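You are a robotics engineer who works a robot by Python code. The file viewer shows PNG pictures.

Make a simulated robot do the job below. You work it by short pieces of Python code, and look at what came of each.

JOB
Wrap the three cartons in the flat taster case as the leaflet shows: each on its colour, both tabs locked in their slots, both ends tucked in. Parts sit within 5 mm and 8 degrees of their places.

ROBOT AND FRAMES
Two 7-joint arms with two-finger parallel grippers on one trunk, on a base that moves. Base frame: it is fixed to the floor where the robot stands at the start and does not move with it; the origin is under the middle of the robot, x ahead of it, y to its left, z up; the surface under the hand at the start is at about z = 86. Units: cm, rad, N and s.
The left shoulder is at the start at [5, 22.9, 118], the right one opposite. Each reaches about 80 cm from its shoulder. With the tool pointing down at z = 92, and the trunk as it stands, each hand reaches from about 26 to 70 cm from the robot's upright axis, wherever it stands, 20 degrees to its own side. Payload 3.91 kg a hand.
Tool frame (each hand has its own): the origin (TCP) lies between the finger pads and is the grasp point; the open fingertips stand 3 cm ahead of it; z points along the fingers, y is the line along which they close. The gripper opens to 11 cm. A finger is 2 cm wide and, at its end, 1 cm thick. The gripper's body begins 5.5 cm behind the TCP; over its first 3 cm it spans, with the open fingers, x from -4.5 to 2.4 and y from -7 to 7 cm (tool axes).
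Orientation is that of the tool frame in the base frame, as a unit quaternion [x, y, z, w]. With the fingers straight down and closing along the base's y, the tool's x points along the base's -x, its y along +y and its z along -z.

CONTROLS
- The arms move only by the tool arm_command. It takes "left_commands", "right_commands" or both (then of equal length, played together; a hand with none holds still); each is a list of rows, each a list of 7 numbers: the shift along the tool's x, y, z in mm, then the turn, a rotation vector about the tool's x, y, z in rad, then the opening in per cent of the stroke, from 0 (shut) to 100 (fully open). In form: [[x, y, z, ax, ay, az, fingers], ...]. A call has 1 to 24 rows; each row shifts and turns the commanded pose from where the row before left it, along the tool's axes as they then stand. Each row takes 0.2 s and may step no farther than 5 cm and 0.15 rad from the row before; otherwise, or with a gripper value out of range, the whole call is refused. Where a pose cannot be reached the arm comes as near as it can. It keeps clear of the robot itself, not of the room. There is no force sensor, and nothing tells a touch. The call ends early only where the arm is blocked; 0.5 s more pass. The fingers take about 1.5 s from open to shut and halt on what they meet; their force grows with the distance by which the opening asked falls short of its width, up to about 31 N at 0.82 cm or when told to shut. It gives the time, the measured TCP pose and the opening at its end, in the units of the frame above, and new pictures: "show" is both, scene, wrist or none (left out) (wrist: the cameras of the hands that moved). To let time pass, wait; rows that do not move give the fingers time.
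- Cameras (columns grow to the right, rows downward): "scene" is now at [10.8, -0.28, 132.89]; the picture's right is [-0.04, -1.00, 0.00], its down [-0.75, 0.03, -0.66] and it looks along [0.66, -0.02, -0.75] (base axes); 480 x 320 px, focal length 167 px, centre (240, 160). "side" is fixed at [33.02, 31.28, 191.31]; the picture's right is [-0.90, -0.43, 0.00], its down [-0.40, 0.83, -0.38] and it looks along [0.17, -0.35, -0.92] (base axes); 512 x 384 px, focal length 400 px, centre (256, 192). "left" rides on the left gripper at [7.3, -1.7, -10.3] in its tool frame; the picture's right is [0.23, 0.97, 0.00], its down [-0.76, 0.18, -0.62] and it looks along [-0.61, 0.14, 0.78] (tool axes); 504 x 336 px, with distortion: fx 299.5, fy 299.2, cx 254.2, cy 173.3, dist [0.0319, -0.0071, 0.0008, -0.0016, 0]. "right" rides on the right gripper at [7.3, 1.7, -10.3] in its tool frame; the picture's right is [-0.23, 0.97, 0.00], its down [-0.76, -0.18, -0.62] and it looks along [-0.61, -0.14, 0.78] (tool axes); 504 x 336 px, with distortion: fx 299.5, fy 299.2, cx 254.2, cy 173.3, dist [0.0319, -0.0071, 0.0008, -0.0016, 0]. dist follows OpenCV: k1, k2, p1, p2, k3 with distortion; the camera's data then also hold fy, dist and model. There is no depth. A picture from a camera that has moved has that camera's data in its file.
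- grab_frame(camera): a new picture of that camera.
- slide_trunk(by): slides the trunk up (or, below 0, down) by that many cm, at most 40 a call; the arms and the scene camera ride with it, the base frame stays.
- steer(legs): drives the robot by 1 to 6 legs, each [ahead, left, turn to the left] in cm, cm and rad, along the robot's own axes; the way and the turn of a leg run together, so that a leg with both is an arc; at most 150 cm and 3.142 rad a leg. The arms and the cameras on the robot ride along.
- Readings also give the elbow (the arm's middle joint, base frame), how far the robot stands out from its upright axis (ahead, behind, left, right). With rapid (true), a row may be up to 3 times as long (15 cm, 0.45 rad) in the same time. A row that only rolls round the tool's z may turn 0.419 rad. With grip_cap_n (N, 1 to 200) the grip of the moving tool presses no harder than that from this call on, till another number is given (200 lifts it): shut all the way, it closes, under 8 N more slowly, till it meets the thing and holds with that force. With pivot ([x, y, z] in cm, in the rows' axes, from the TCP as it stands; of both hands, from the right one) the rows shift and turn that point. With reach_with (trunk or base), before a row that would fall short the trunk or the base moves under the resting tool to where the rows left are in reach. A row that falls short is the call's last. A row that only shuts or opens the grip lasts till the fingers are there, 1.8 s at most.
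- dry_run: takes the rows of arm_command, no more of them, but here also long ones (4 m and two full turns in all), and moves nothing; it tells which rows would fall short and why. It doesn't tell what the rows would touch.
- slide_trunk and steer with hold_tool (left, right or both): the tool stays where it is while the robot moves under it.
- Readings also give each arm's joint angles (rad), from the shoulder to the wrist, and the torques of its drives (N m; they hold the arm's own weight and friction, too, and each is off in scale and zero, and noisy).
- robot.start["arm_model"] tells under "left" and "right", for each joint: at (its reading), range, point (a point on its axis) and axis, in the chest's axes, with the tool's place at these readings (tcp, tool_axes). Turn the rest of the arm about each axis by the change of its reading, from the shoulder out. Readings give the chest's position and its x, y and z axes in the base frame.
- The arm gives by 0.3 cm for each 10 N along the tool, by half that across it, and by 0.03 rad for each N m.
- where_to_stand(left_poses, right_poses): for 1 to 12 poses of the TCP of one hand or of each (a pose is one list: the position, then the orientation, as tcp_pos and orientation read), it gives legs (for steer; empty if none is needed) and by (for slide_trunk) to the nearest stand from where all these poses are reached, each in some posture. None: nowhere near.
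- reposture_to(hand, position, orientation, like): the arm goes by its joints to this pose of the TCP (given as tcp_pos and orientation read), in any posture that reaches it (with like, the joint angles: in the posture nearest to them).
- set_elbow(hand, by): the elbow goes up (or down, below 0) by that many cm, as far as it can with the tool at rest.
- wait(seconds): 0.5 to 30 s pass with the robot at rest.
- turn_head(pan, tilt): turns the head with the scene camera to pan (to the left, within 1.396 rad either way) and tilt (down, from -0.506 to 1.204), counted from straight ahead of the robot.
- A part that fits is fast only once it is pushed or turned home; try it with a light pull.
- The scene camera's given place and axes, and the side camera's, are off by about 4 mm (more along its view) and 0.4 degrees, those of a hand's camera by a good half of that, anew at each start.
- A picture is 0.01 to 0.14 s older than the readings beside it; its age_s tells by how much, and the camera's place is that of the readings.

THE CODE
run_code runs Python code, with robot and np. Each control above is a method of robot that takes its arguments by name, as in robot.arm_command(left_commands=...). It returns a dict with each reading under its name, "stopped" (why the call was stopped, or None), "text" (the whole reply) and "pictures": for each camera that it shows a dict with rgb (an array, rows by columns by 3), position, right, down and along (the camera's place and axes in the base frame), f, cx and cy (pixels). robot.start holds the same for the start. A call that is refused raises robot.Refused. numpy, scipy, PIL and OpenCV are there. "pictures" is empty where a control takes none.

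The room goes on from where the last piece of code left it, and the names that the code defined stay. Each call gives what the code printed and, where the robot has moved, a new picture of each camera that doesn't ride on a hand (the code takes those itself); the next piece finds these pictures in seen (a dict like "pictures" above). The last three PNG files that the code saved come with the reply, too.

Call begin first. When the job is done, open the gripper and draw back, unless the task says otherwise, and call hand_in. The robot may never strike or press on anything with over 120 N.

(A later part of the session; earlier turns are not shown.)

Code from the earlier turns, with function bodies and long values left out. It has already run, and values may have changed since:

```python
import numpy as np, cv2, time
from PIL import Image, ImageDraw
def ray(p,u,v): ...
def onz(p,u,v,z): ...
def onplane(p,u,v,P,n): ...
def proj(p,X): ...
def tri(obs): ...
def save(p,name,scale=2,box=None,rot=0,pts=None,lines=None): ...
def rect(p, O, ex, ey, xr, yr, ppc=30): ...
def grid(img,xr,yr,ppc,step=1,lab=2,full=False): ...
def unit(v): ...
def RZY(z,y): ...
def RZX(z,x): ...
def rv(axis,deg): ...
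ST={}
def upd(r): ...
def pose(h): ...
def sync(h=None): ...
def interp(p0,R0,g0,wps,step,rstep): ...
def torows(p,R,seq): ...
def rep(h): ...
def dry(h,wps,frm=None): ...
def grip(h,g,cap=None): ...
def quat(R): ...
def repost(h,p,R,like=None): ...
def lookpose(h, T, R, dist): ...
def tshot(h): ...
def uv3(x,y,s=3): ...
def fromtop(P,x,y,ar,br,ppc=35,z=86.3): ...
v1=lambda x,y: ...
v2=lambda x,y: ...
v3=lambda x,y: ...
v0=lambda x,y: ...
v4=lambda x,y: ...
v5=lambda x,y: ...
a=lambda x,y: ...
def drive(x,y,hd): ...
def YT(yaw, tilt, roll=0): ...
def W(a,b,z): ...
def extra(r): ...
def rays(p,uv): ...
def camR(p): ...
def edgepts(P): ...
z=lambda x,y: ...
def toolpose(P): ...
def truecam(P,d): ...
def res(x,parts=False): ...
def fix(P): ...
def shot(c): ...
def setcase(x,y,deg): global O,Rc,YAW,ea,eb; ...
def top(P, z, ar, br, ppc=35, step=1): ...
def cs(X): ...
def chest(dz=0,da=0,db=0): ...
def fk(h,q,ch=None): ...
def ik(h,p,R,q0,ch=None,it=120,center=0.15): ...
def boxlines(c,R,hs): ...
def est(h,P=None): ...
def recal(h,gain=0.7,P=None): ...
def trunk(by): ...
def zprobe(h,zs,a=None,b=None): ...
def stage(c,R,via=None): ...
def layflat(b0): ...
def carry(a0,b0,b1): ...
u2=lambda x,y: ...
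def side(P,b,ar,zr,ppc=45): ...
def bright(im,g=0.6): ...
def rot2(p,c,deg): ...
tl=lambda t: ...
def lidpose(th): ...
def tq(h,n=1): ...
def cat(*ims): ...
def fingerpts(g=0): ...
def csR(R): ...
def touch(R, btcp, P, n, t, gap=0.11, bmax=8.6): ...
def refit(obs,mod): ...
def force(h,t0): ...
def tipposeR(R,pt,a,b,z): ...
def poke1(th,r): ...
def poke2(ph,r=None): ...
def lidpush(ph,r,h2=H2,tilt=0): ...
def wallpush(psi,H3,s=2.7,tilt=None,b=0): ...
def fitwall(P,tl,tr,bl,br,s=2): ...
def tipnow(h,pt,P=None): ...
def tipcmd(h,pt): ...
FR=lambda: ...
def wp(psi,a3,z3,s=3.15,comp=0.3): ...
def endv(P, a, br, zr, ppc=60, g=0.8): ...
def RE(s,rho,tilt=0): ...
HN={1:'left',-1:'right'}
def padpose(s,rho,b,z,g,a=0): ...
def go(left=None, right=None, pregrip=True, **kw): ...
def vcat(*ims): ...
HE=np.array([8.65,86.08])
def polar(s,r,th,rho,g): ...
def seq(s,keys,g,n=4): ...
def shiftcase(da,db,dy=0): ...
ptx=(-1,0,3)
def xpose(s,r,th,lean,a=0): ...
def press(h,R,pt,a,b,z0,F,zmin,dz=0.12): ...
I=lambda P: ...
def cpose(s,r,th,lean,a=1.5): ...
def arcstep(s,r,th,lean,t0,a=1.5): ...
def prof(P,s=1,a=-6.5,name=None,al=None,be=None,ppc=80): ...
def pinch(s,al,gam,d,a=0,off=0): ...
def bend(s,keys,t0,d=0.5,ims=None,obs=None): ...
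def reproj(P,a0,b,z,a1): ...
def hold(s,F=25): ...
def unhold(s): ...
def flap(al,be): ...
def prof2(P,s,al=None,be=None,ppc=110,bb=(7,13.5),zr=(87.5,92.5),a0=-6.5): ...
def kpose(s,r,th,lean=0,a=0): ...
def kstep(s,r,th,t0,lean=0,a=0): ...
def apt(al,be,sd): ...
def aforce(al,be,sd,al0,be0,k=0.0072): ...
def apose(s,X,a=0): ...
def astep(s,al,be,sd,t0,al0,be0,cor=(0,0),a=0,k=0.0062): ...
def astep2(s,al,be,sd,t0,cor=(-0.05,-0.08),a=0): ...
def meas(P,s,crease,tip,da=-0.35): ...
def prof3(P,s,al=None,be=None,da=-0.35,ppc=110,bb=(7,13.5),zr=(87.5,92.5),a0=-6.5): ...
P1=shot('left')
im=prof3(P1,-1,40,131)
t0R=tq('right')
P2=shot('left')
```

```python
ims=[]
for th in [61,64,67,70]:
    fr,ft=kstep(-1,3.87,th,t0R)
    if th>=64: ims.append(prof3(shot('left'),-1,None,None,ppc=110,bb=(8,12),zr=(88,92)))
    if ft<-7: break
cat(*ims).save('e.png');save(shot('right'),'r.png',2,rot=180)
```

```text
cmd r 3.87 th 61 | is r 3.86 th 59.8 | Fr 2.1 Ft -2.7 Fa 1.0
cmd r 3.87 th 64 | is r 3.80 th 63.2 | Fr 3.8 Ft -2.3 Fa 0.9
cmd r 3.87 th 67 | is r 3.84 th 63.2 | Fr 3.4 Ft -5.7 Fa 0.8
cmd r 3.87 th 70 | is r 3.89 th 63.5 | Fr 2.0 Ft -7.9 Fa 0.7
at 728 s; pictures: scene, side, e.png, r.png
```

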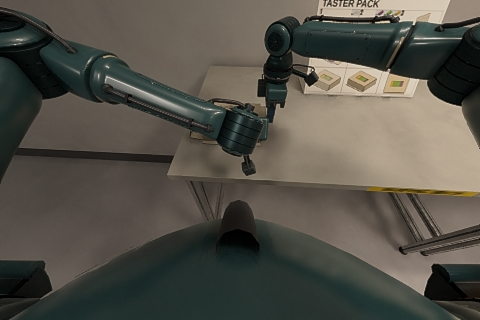

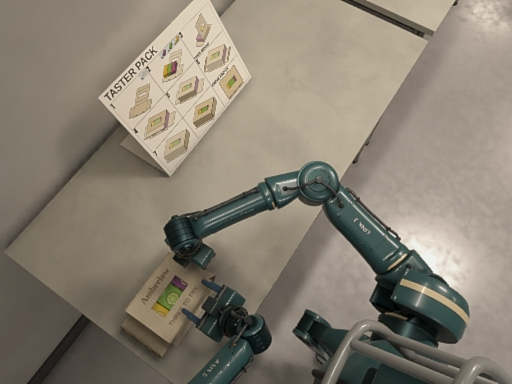

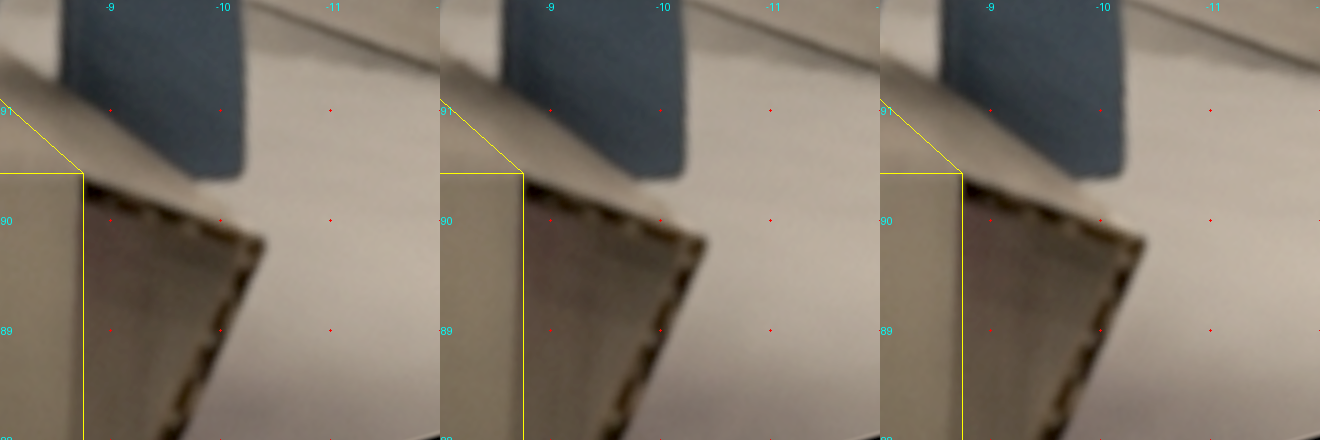

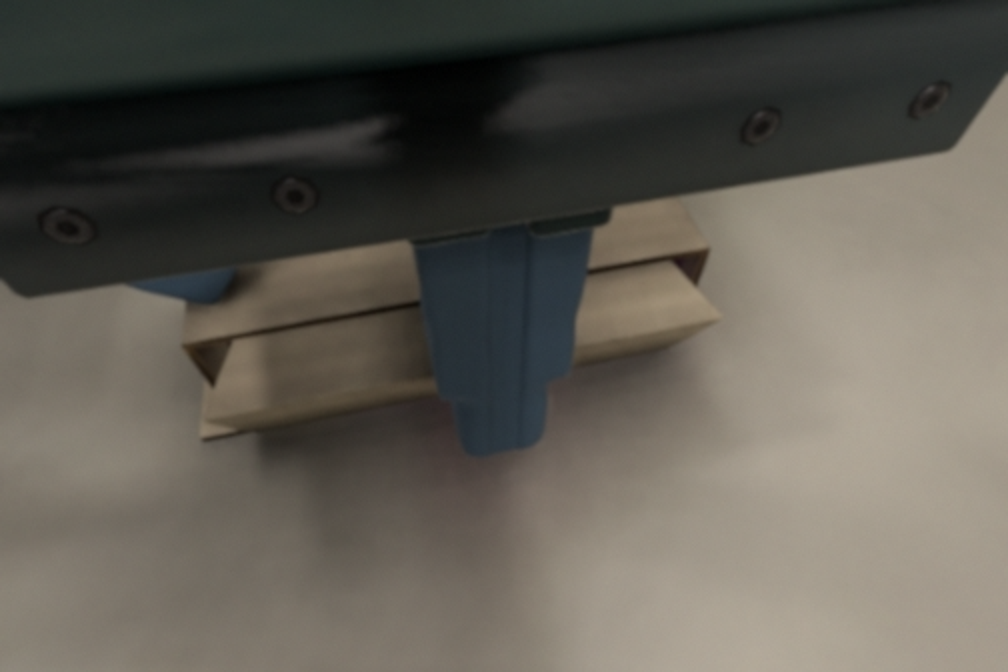

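```python
go(right=[kpose(-1,3.9,58),kpose(-1,3.95,45),kpose(-1,4.2,36),kpose(-1,5.5,33),tipposeR(YT(90,0),ptx,0,-16,91.5)],step=0.5,quiet=True)
def Po(al,u):
    A=np.radians(al);C,_=flap(al,90);return C+0.11*np.array([np.sin(A),-np.cos(A)])-u*np.array([np.cos(A),np.sin(A)])
def bpose(s,X,g,rho=55,a=0): return padpose(s,rho,X[0],X[1],g,a)
def bgeo(al,u,g,rho=55):
    r=np.radians(rho);Pi=Po(al,u)+g*np.array([-np.cos(r),np.sin(r)]);v=Pi-flap(al,90)[0];n=np.linalg.norm(v)
    gam=np.degrees(np.arctan2(v[1],v[0])+np.arcsin(0.11/n))%360
    cl=(np.array([8.58,90.58])-Pi)@np.array([-np.sin(r),-np.cos(r)])
    return 'al %d u %.2f: Pi %s s %.2f beta %.0f tip %s lid clearance %.2f'%(al,u,Pi,n,gam-al,flap(al,gam-al)[1],cl)
for al,u,g in [(60,.7,1.25),(64,.75,1.25),(66,.8,1.25),(68,.8,1.25),(70,.8,1.25),(72,.6,1.25),(74,.4,1.25),(78,.3,1.25),(70,.8,1.8),(80,.6,1.8)]: print(bgeo(al,u,g))
X=Po(33,0.7)+np.array([0.15,-0.25])
w=[(W(0,-20,96),RE(-1,30),22),bpose(-1,X+3*np.array([0.82,0.57]),2.4)[:2]+(22,)]
print(dry('right',w+[bpose(-1,X,2.4),bpose(-1,Po(92,0.6),2.4)])['text'])
go(right=w);recal('right',0.7)
go(right=[bpose(-1,X+1.3*np.array([0.82,0.57]),2.42)],step=0.6);recal('right',0.5)
PL=shot('left');prof3(PL,-1,33,98).save('e.png');save(shot('right'),'r.png',2)
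```

```text
al 60 u 0.70: Pi [ 9.703 89.95 ] s 1.04 beta 106 tip [ 8.931 90.034] lid clearance 0.56
al 64 u 0.75: Pi [ 9.479 90.022] s 0.99 beta 105 tip [ 8.66  90.073] lid clearance 0.42
al 66 u 0.80: Pi [ 9.355 90.028] s 0.97 beta 106 tip [ 8.516 90.039] lid clearance 0.32
al 68 u 0.80: Pi [ 9.252 90.076] s 0.95 beta 104 tip [ 8.385 90.088] lid clearance 0.26
al 70 u 0.80: Pi [ 9.148 90.12 ] s 0.92 beta 102 tip [ 8.252 90.134] lid clearance 0.20
al 72 u 0.60: Pi [ 9.104 90.351] s 0.90 beta 87 tip [ 8.218 90.569] lid clearance 0.30
al 74 u 0.40: Pi [ 9.045 90.582] s 0.94 beta 73 tip [ 8.265 90.966] lid clearance 0.38
al 78 u 0.30: Pi [ 8.82  90.749] s 0.98 beta 62 tip [ 8.113 91.199] lid clearance 0.29
al 70 u 0.80: Pi [ 8.832 90.571] s 1.38 beta 85 tip [ 8.405 90.65 ] lid clearance 0.20
al 80 u 0.60: Pi [ 8.325 90.933] s 1.34 beta 65 tip [ 7.885 91.11 ] lid clearance -0.01
every row is in reach
every row is in reach
  right tcp [56.96 12.1  91.97] err [ 0.096  0.234 -0.006] rot err deg [-0.2 -0.1 -0.7] gap 2.4 q [ 1.49  0.85 -1.61  1.47  2.41 -0.96  0.35]
  recal right [ 0.135  0.144 -0.007] [-0.2  -0.05 -0.62]
  right tcp [56.98 13.28 90.96] err [-0.064  0.025 -0.055] rot err deg [0.1 0.1 0. ] gap 2.4 q [ 1.46  0.82 -1.6   1.47  2.41 -0.94  0.34]
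  recal right [-0.04   0.089 -0.048] [0.2  0.14 0.02]
at 738 s; pictures: scene, side, e.png, r.png
```

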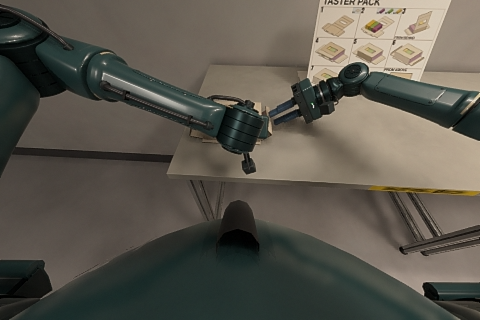

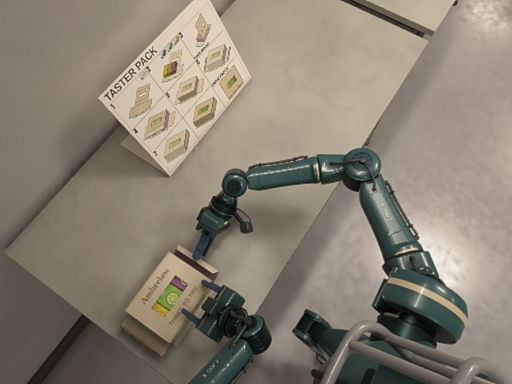

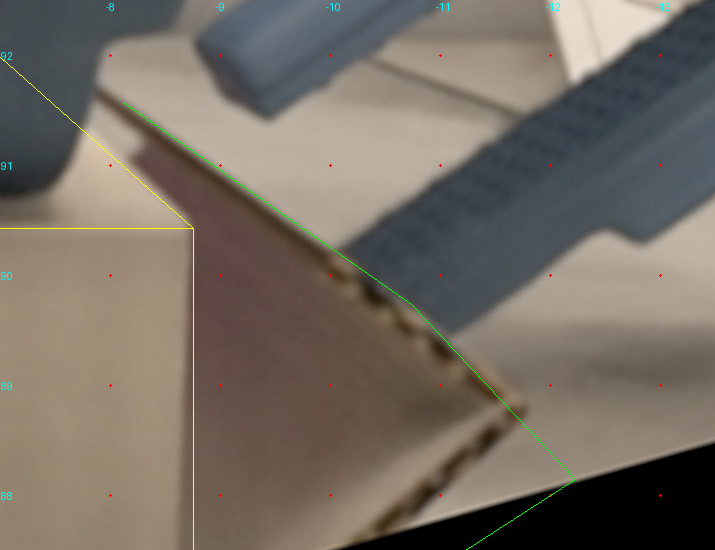

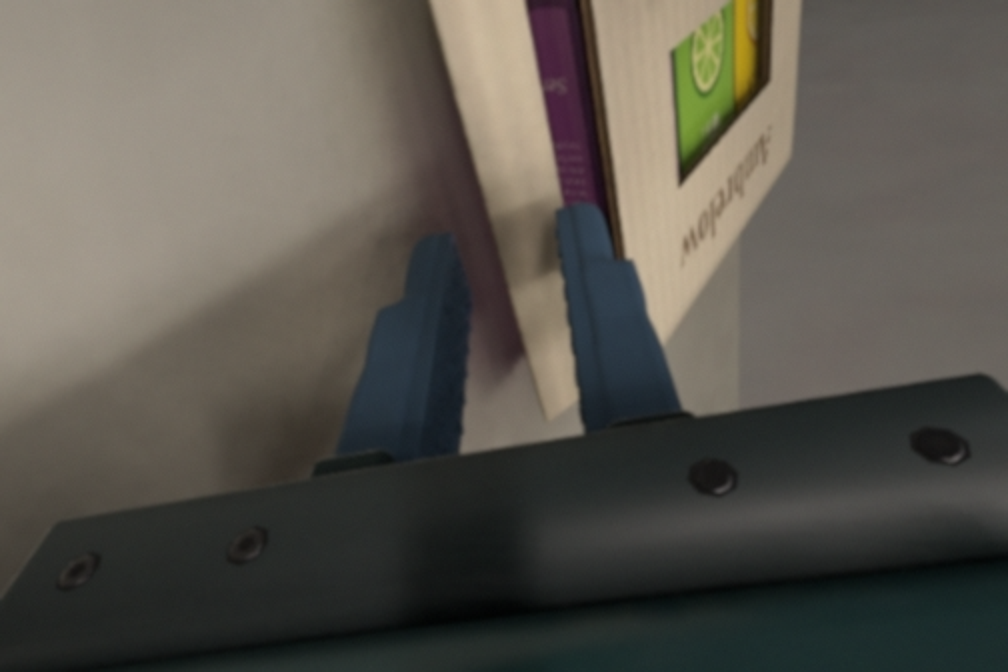

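```python
def bstep(s,al,u,g,t0,cor=(0,0),rho=55,a=0):
    h=HN[s];X=Po(al,u)
    go(**{h:[bpose(s,X+np.array(cor),g,rho,a)[:2]]},quiet=True,tol=1.6,step=0.3)
    f=force(h,t0);gg=ST[h+'_finger_gap'];x=tipnow(h,(0,s*gg/2,3));A=np.radians(al);Fm=-np.array([s*f[1],f[2]])
    print('al %.0f u %.2f | want %.2f %.2f is %.2f %.2f gap %.2f| Fn %.1f Fup %.1f'%(al,u,*X,s*x[1],x[2],gg,Fm@np.array([-np.sin(A),np.cos(A)]),Fm@np.array([np.cos(A),np.sin(A)])))
    return Fm@np.array([-np.sin(A),np.cos(A)])
go(right=[bpose(-1,Po(43,0.75)+np.array([0.6,0.0]),2.42)[:2]],step=0.5,quiet=True);t0R=tq('right')
bstep(-1,43,0.7,2.42,t0R);bstep(-1,48,0.7,2.42,t0R);bstep(-1,53,0.7,2.42,t0R)
go(right=[bpose(-1,Po(53,0.7),1.25)[:2]],step=0.3,quiet=True);grip('right',1.25/0.11)
bstep(-1,55,0.7,1.25,t0R);im=prof3(shot('left'),-1,55,107)
bstep(-1,60,0.72,1.25,t0R,cor=(-0.1,0.03))
cat(im,prof3(shot('left'),-1,60,106)).save('e.png');save(shot('right'),'r.png',2)
```

```text
al 43 u 0.70 | want 11.18 88.28 is 11.19 88.38 gap 2.40| Fn 1.3 Fup -1.0
al 48 u 0.70 | want 10.97 88.50 is 10.91 88.51 gap 2.41| Fn 1.5 Fup -0.7
al 53 u 0.70 | want 10.75 88.69 is 10.78 88.72 gap 2.41| Fn 1.1 Fup 1.6
  right tcp [57.2  14.82 90.98] err [-0.055 -0.067  0.058] rot err deg [ 0.1 -0.1  0.2] gap 1.32 q [ 1.46  0.79 -1.6   1.47  2.39 -0.92  0.37]
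al 55 u 0.70 | want 10.66 88.76 is 10.70 88.86 gap 1.25| Fn 0.8 Fup 2.6
al 60 u 0.72 | want 10.41 88.91 is 10.46 89.07 gap 1.22| Fn 2.8 Fup -2.0
at 743 s; pictures: scene, side, e.png, r.png
```

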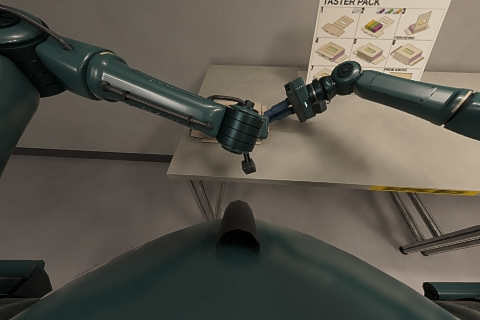

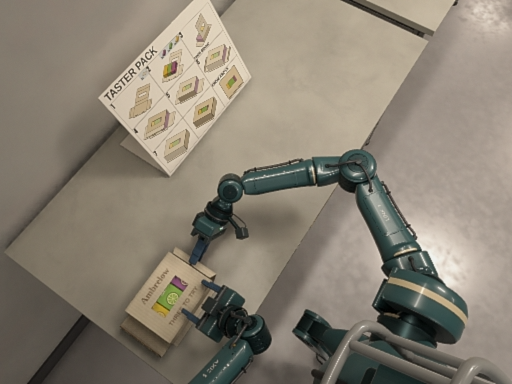

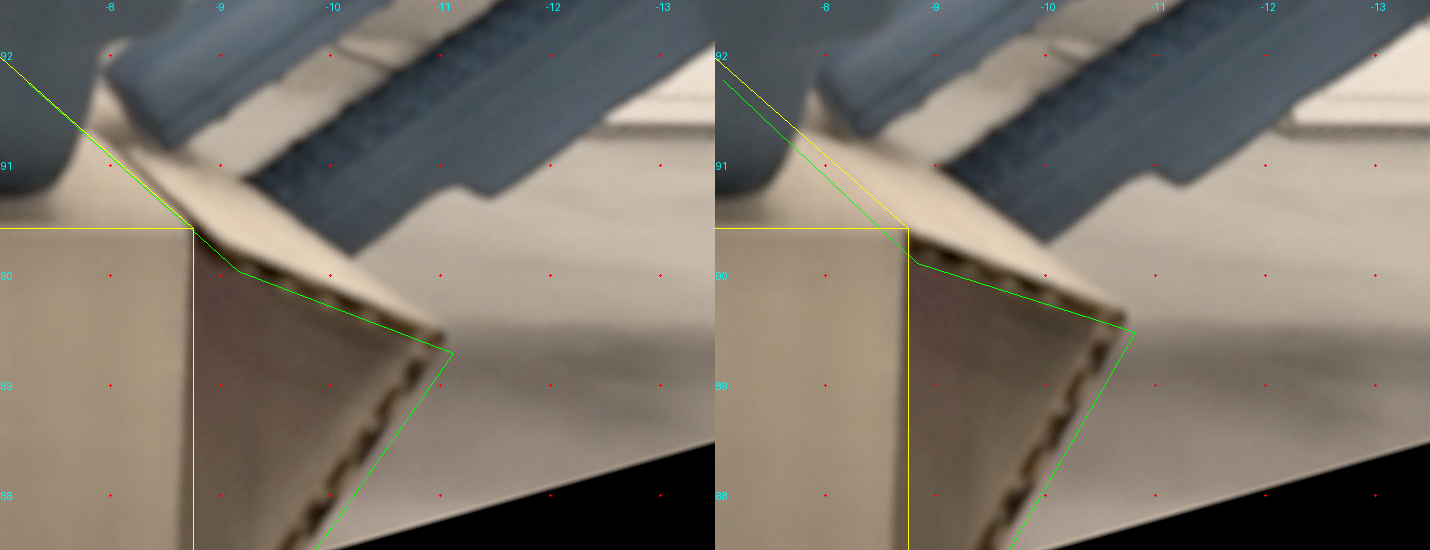

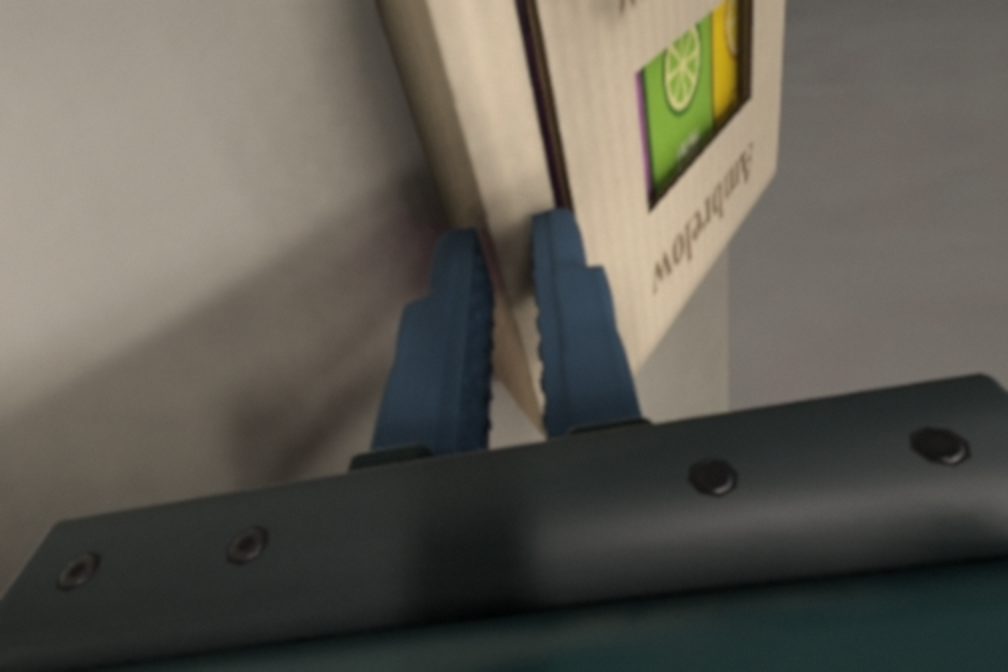

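```python
ims=[]
for u in [0.87,1.02]:
    bstep(-1,60,u,1.25,t0R,cor=(-0.07,0.0));ims.append(prof3(shot('left'),-1,62,104,bb=(8,12),zr=(88,92)))
cat(*ims).save('e.png');save(shot('right'),'r.png',2)
```

```text
al 60 u 0.87 | want 10.34 88.78 is 10.37 88.97 gap 1.23| Fn 1.0 Fup -2.6
al 60 u 1.02 | want 10.26 88.65 is 10.28 88.88 gap 1.24| Fn 0.9 Fup -3.2
at 745 s; pictures: scene, side, e.png, r.png
```

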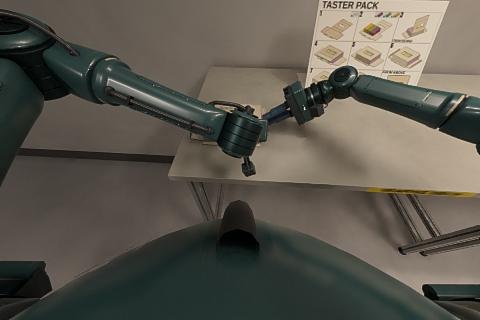

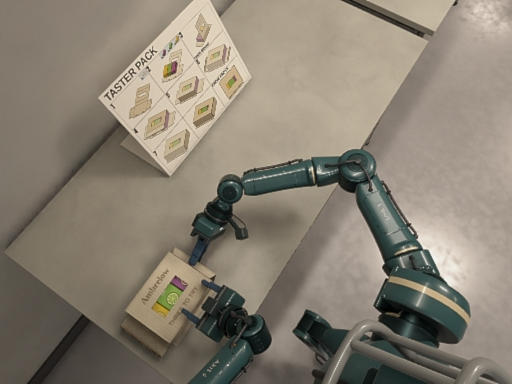

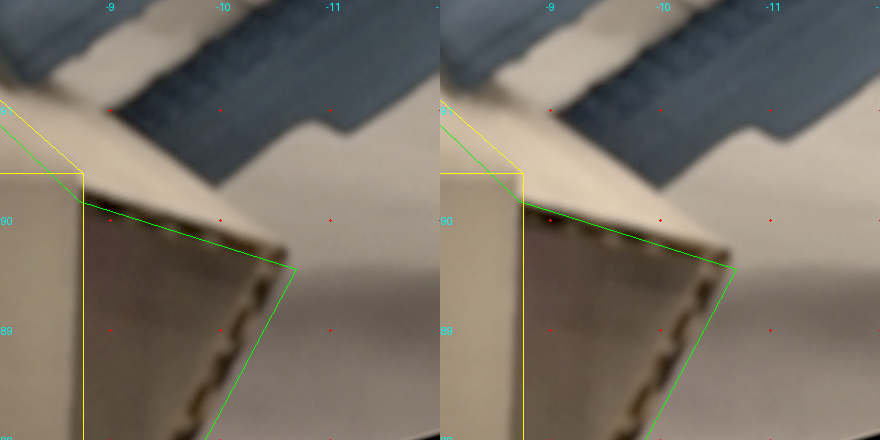

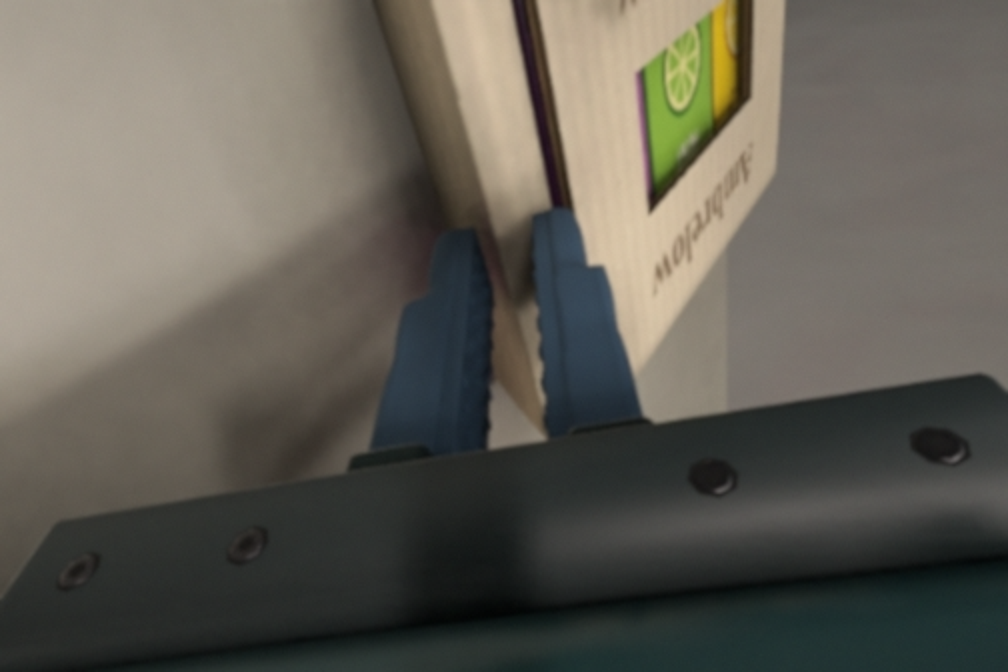

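```python
ims=[]
for al in [62.5,65,67]:
    fn=bstep(-1,al,1.02,1.25,t0R,cor=(-0.07,0.0));ims.append(prof3(shot('left'),-1,al+4,104,bb=(8,12),zr=(88,92)))
    if fn>7: break
cat(*ims).save('e.png');save(shot('right'),'r.png',2)
```

```text
al 62 u 1.02 | want 10.15 88.72 is 10.12 88.89 gap 1.24| Fn 2.8 Fup -3.0
al 65 u 1.02 | want 10.03 88.78 is 10.00 88.96 gap 1.23| Fn 2.0 Fup -2.8
al 67 u 1.02 | want 9.94 88.83 is 9.95 88.97 gap 1.23| Fn 3.0 Fup -3.7
at 747 s; pictures: scene, side, e.png, r.png
```

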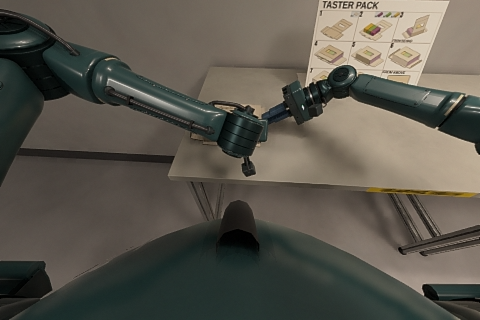

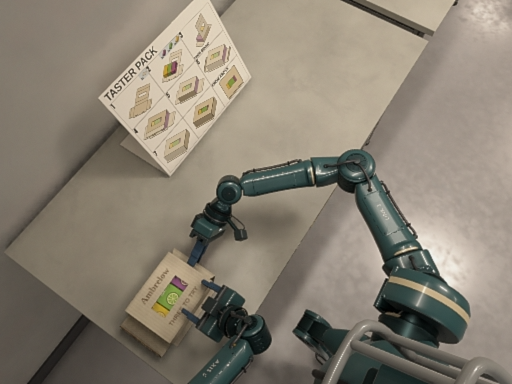

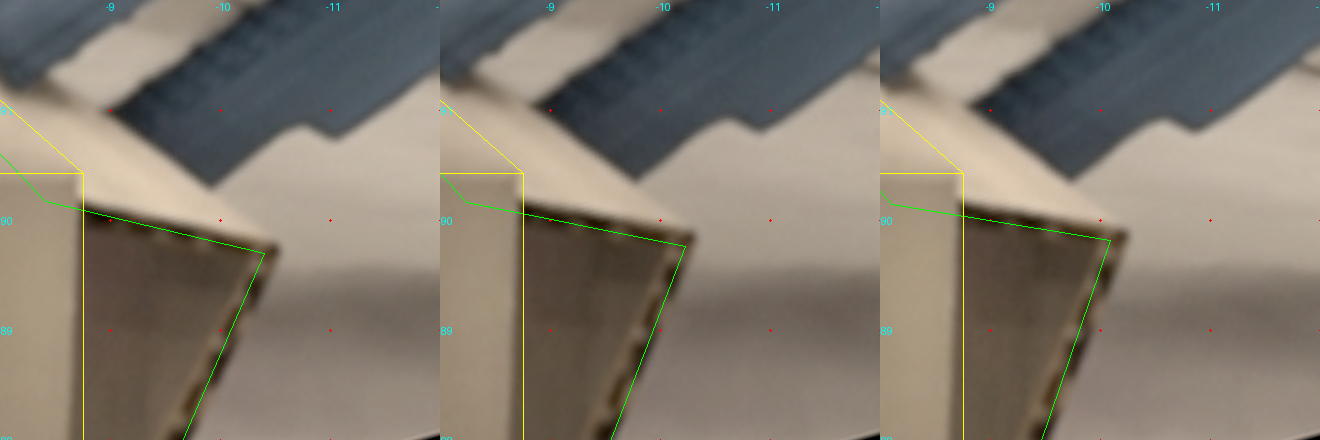

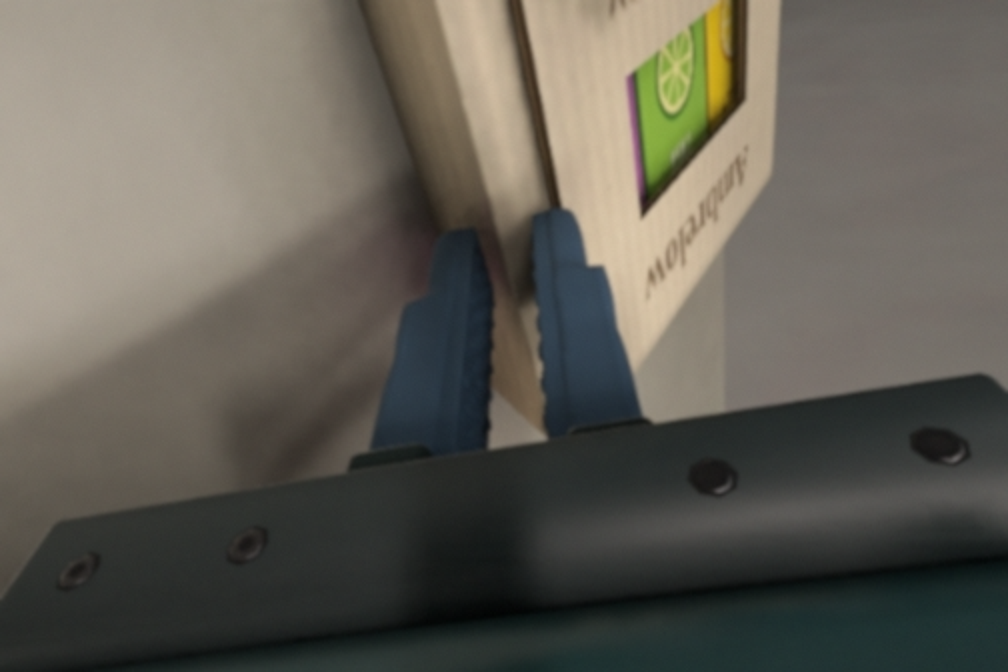

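```python
ims=[]
for al,u in [(69,1.0),(70.5,0.85),(72,0.6),(73.5,0.35)]:
    fn=bstep(-1,al,u,1.25,t0R,cor=(-0.09,0.0));ims.append(prof3(shot('left'),-1,None,None,bb=(8,11),zr=(88,92)))
    if fn>8: break
cat(*ims).save('e.png');save(shot('right'),'r.png',2)
```

```text
al 69 u 1.00 | want 9.85 88.89 is 9.93 89.03 gap 1.24| Fn 2.5 Fup -2.1
al 70 u 0.85 | want 9.82 89.06 is 9.75 89.08 gap 1.24| Fn 3.2 Fup -0.1
al 72 u 0.60 | want 9.82 89.33 is 9.69 89.27 gap 1.23| Fn 2.1 Fup 2.3
al 74 u 0.35 | want 9.81 89.60 is 9.66 89.72 gap 1.21| Fn 1.3 Fup 2.1
at 748 s; pictures: scene, side, e.png, r.png
```

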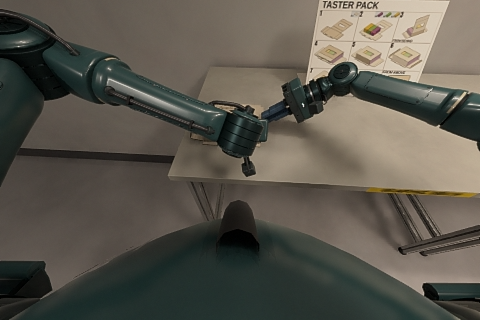

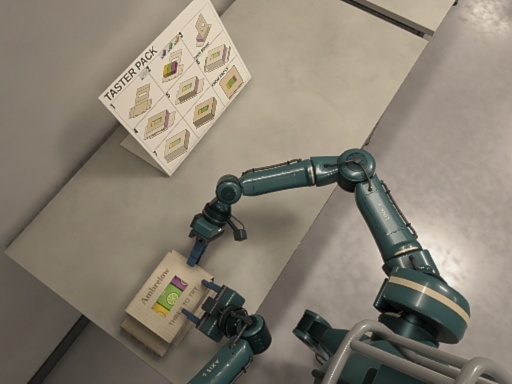

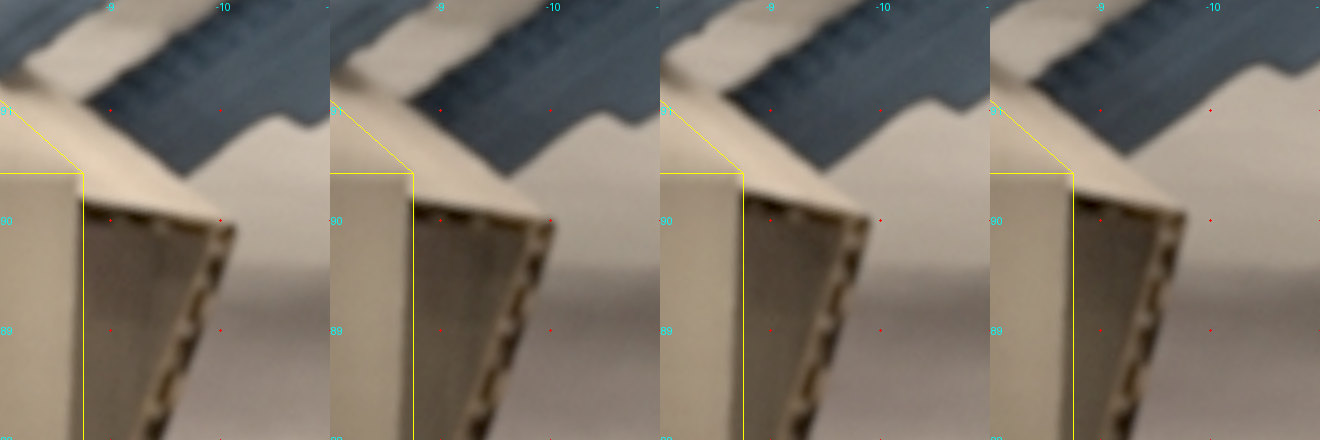

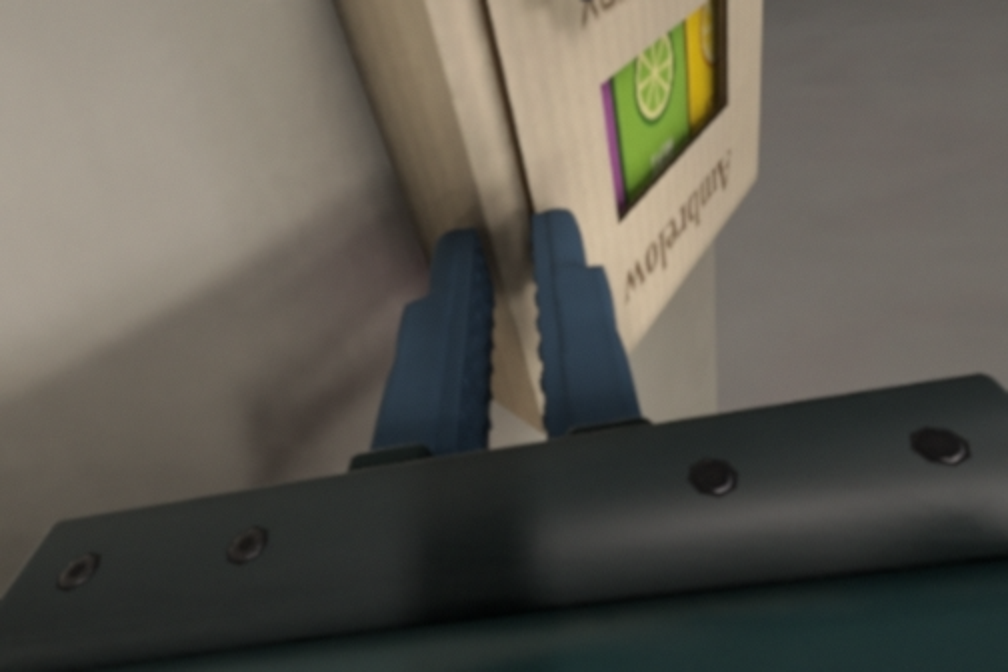

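```python
ims=[]
for al,u in [(77,0.33),(81,0.33),(85,0.33),(88,0.33),(91,0.33),(94,0.33)]:
    fn=bstep(-1,al,u,1.25,t0R,cor=(-0.09,0.0))
    if al>=85: ims.append(prof3(shot('left'),-1,None,None,bb=(8,11),zr=(87.5,92)))
    if fn>11: break
cat(*ims).save('e.png');save(shot('right'),'r.png',2)
```

```text
al 77 u 0.33 | want 9.59 89.68 is 9.66 89.73 gap 1.25| Fn 4.6 Fup -0.5
al 81 u 0.33 | want 9.34 89.74 is 9.43 89.80 gap 1.25| Fn 4.8 Fup -0.6
al 85 u 0.33 | want 9.08 89.78 is 9.12 89.79 gap 1.24| Fn 4.4 Fup 0.2
al 88 u 0.33 | want 8.89 89.79 is 9.04 89.86 gap 1.25| Fn 5.2 Fup 0.1
al 91 u 0.33 | want 8.70 89.80 is 8.75 89.84 gap 1.25| Fn 5.0 Fup 0.6
al 94 u 0.33 | want 8.50 89.80 is 8.59 89.93 gap 1.24| Fn 5.9 Fup -0.3
at 751 s; pictures: scene, side, e.png, r.png
```

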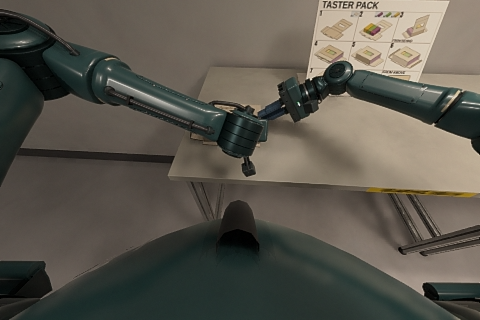

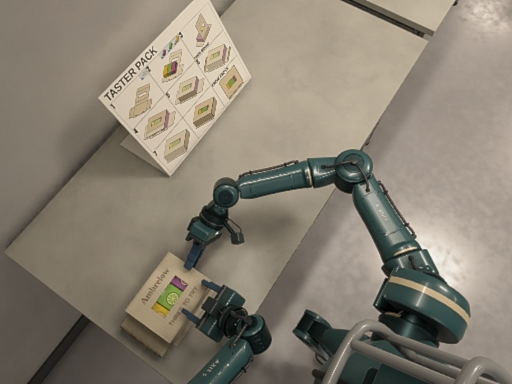

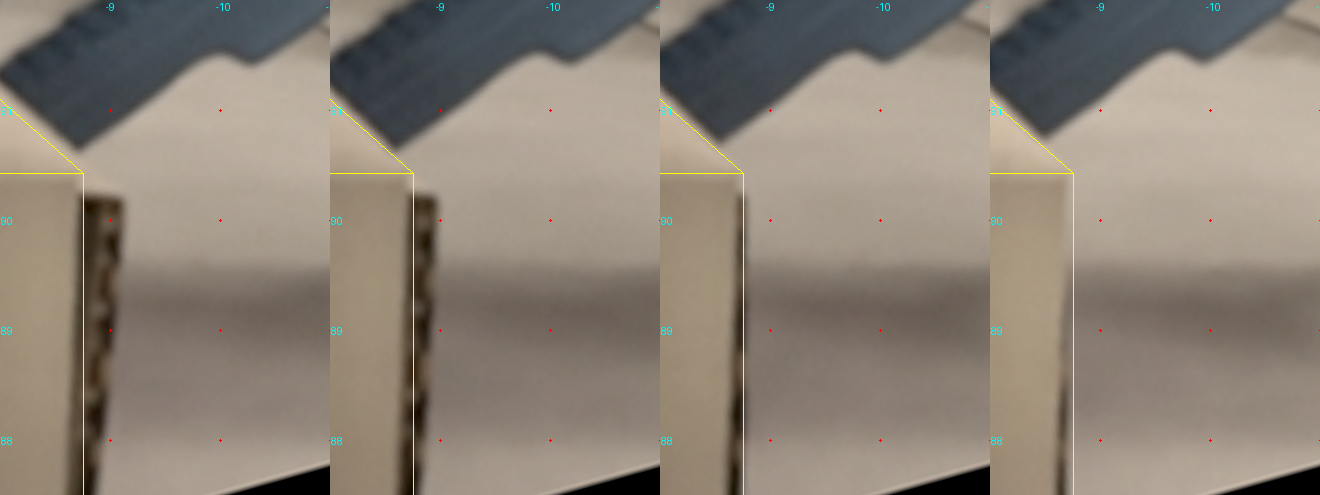

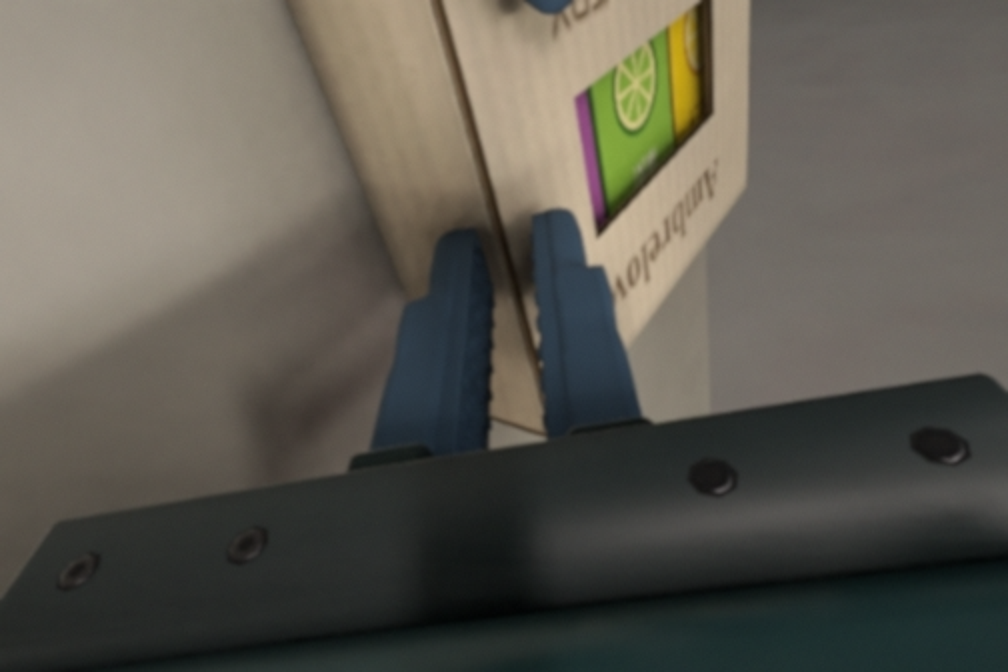

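```python
upd(robot.wait(seconds=2));ims=[]
for al,u in [(90,0.33),(86,0.33),(82,0.33),(78,0.33)]:
    fn=bstep(-1,al,u,1.25,t0R,cor=(0,0.0));ims.append(prof3(shot('left'),-1,None,None,bb=(8,11),zr=(87.5,92)))
cat(*ims).save('e.png');save(shot('right'),'r.png',2)
```

```text
al 90 u 0.33 | want 8.76 89.80 is 8.74 89.83 gap 1.20| Fn -0.5 Fup 0.9
al 86 u 0.33 | want 9.02 89.78 is 9.03 89.87 gap 1.20| Fn -0.0 Fup 0.4
al 82 u 0.33 | want 9.28 89.75 is 9.27 89.76 gap 1.20| Fn -0.5 Fup 0.5
al 78 u 0.33 | want 9.53 89.70 is 9.60 89.68 gap 1.20| Fn 0.3 Fup -0.2
at 756 s; pictures: scene, side, e.png, r.png
```

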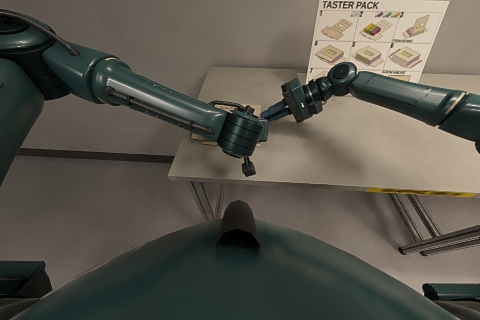

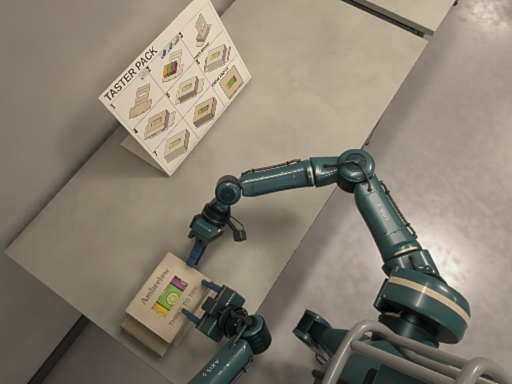

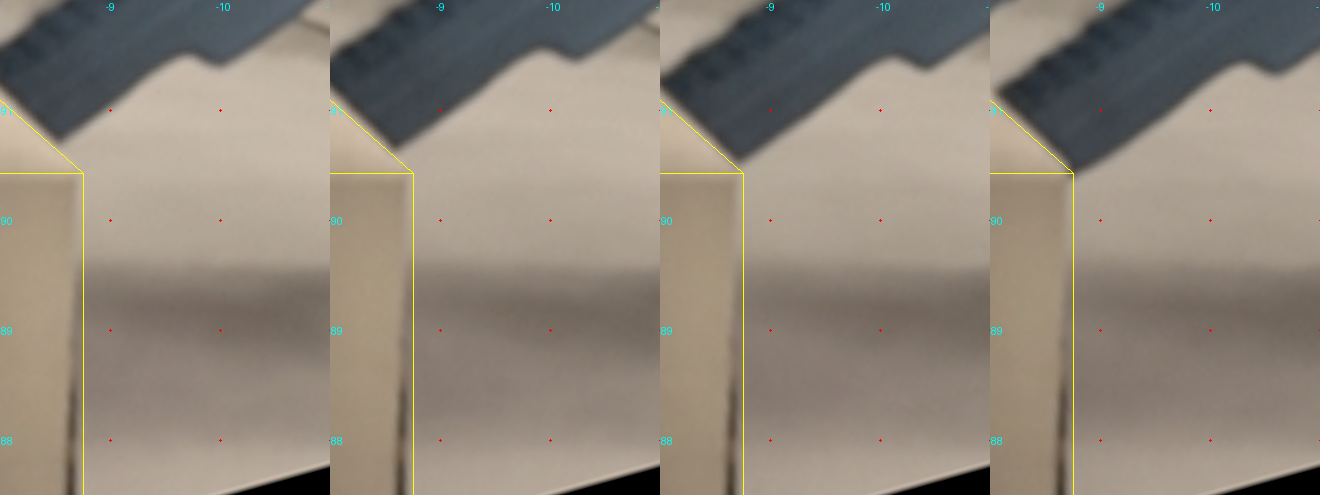

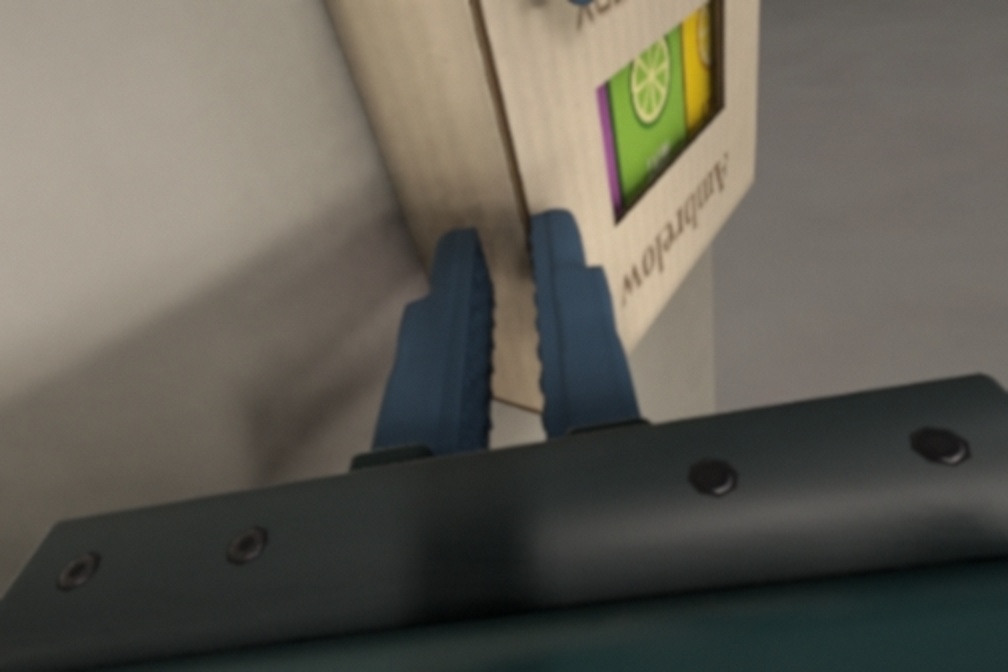

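```python
go(right=[bpose(-1,Po(78,0.33)+5*np.array([0.82,0.57]),1.25)[:2],(W(0,-21,99),RE(-1,20))])
unhold(-1)
go(left=[(W(-13,-2,98),YT(-8,45),100),(W(-10,8,101),YT(-10,35)),(W(-3,14,102),YT(-50,10)),(W(0,12,100),YT(-90,0))])
recal('left',0.6)
P1=shot('left');top(P1,90.58,(-9,9),(-3,16),40).save('t1.png')
go(left=[(W(0,3,101),YT(-90,0))]);P2=shot('left');top(P2,90.58,(-9,9),(-11,10),40).save('t2.png')
```

```text
right tcp [56.27  6.86 99.2 ] err [0.061 0.053 0.2  ] rot err deg [-0.2  0.3  0.1] gap 1.2 q [ 1.88  0.75 -1.78  1.44  2.06 -1.38  0.7 ]
  left tcp [49.39 25.85 95.71] err [-0.051  0.016 -0.064] rot err deg [-0.1 -0.1  0.2] gap 6.99 q [ 1.8   0.26 -1.8   2.11  0.83 -1.56  1.9 ]
  left tcp [60.55 39.59 99.87] err [ 0.104  0.056 -0.13 ] rot err deg [ 0.1 -0.3 -0.2] gap 11.01 q [ 1.82  0.47 -1.62  1.3   1.77 -1.68 -0.78]
  recal left [ 0.044  0.062 -0.149] [ 0.16 -0.28 -0.15]
  left tcp [ 59.39  30.7  101.27] err [0.099 0.091 0.27 ] rot err deg [ 0.1 -0.3  0.2] gap 11.01 q [ 1.84  0.23 -1.61  1.16  1.8  -1.69 -0.68]
at 767 s; pictures: scene, side, t1.png, t2.png
```

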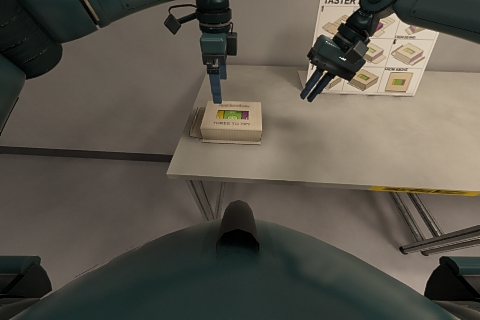

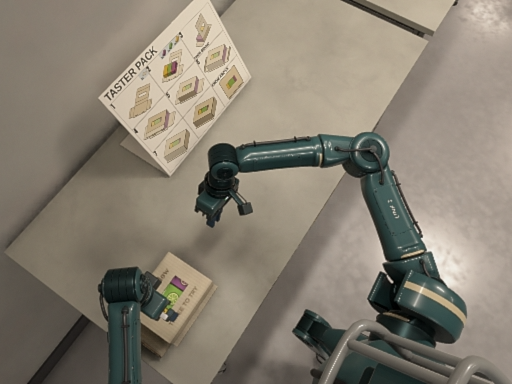

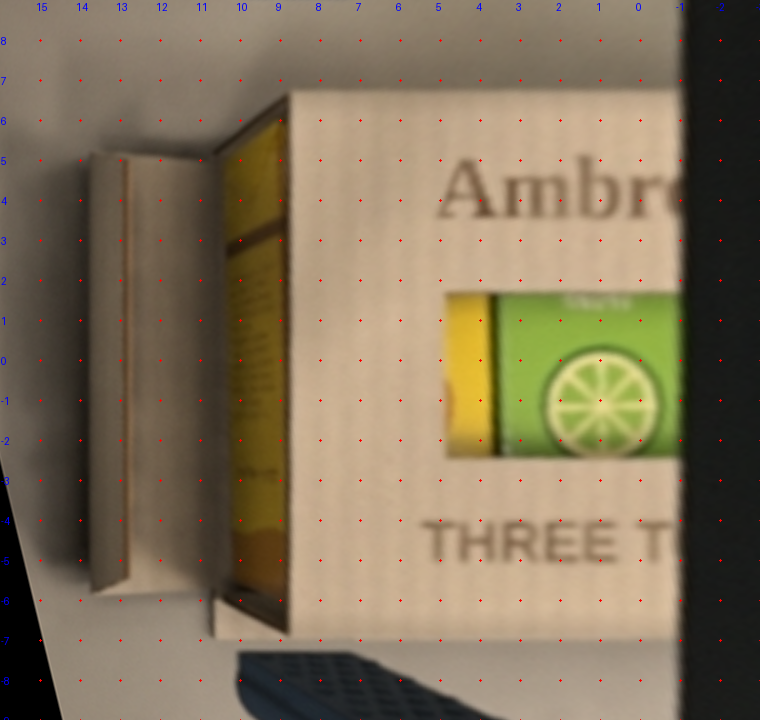

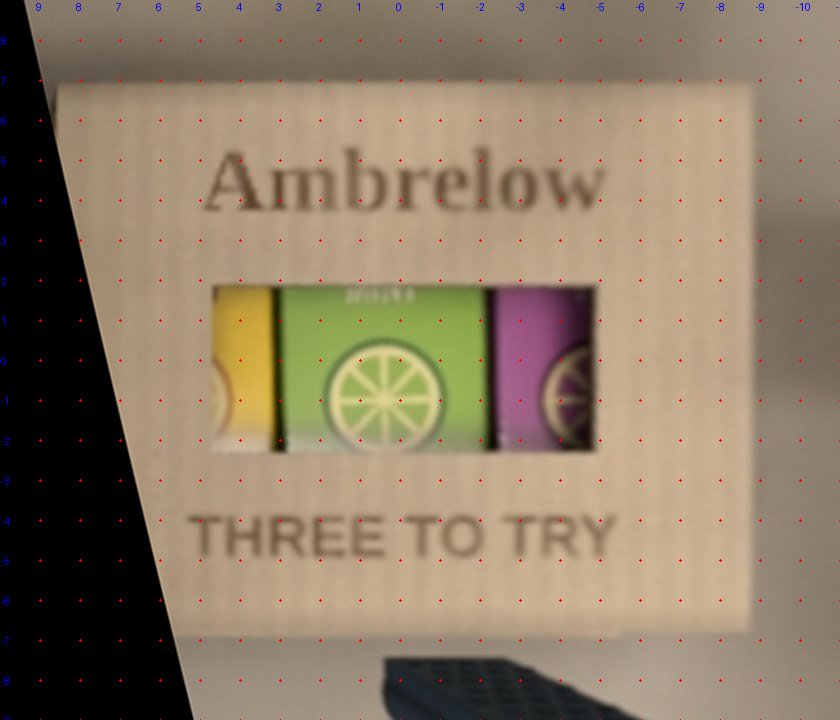

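```python
shiftcase(0,0.05,0)
go(left=[(W(0,17,98),YT(-90,0),0)])
go(right=[(W(-10,-12,101),YT(20,30),64)])
t0R,zh=hold(1)
go(left=[tipposeR(YT(-90,0),ptx,0,13.8,89.5)]);recal('left',0.6)
go(left=[kpose(1,4.8,12)],step=0.8);t0L=tq('left')
PR=shot('right');print(cs(np.array(PR['position'])));im=prof3(PR,1,14,88)
r=4.5
while r>3.5:
    r-=0.12;fr,ft=kstep(1,r,13,t0L)
    if fr>6.5: break
r0=r
for th in [20,27,34,41]:
    fr,ft=kstep(1,r0,th,t0L)
cat(im,prof3(shot('right'),1,41,88)).save('e.png')
```

```text
left tcp [60.95 44.47 98.12] err [-0.144 -0.072  0.12 ] rot err deg [ 0.   0.2 -0. ] gap 0.0 q [ 1.8   0.58 -1.64  1.34  1.74 -1.66 -0.85]
  right tcp [ 47.43  17.16 101.37] err [-0.024  0.094  0.37 ] rot err deg [0.  0.  0.2] gap 7.1 q [ 2.13  0.69 -1.82  2.16  1.5  -1.22  1.2 ]
  right tcp [51.34 31.71 94.94] err [-0.068  0.03   0.046] rot err deg [0.  0.3 0.3] gap 7.1 q [ 1.99  0.   -1.94  1.89  1.04 -1.42  2.04]
  recal right [-0.05  -0.019  0.088] [0.02 0.29 0.37]
hold right 89.25 [-0.647 -0.64  26.328]
  left tcp [60.8  42.28 92.56] err [-0.012 -0.081  0.06 ] rot err deg [-0.   0.   0.1] gap 0.0 q [ 1.7   0.55 -1.67  1.37  1.68 -1.56 -0.8 ]
  recal left [-0.068 -0.007  0.119] [ 0.03 -0.01  0.1 ]
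  left tcp [60.69 41.86 89.37] err [-0.064 -0.049 -0.008] rot err deg [0.1 0.1 0.1] gap 0.0 q [ 1.64  0.54 -1.68  1.37  1.64 -1.51 -0.79]
[-20.486   4.748  93.702]
cmd r 4.38 th 13 | is r 4.35 th 13.0 | Fr -0.1 Ft -0.1 Fa 0.1
cmd r 4.26 th 13 | is r 4.26 th 13.8 | Fr -0.2 Ft -1.0 Fa 0.3
cmd r 4.14 th 13 | is r 4.11 th 13.5 | Fr 1.4 Ft 0.5 Fa -0.4
cmd r 4.02 th 13 | is r 4.10 th 13.6 | Fr 2.0 Ft -1.9 Fa 1.1
cmd r 3.90 th 13 | is r 4.06 th 13.7 | Fr 4.1 Ft 0.1 Fa 0.4
cmd r 3.78 th 13 | is r 4.09 th 13.4 | Fr 6.1 Ft 0.3 Fa 0.2
cmd r 3.66 th 13 | is r 3.99 th 13.6 | Fr 8.6 Ft -1.6 Fa 0.4
cmd r 3.66 th 20 | is r 4.10 th 19.2 | Fr 8.2 Ft -2.4 Fa 0.5
cmd r 3.66 th 27 | is r 4.03 th 26.6 | Fr 8.1 Ft -3.4 Fa 0.9
cmd r 3.66 th 34 | is r 4.09 th 33.0 | Fr 7.1 Ft -4.0 Fa 1.0
cmd r 3.66 th 41 | is r 4.11 th 39.9 | Fr 6.5 Ft -4.4 Fa 1.2
at 790 s; pictures: scene, side, e.png
```

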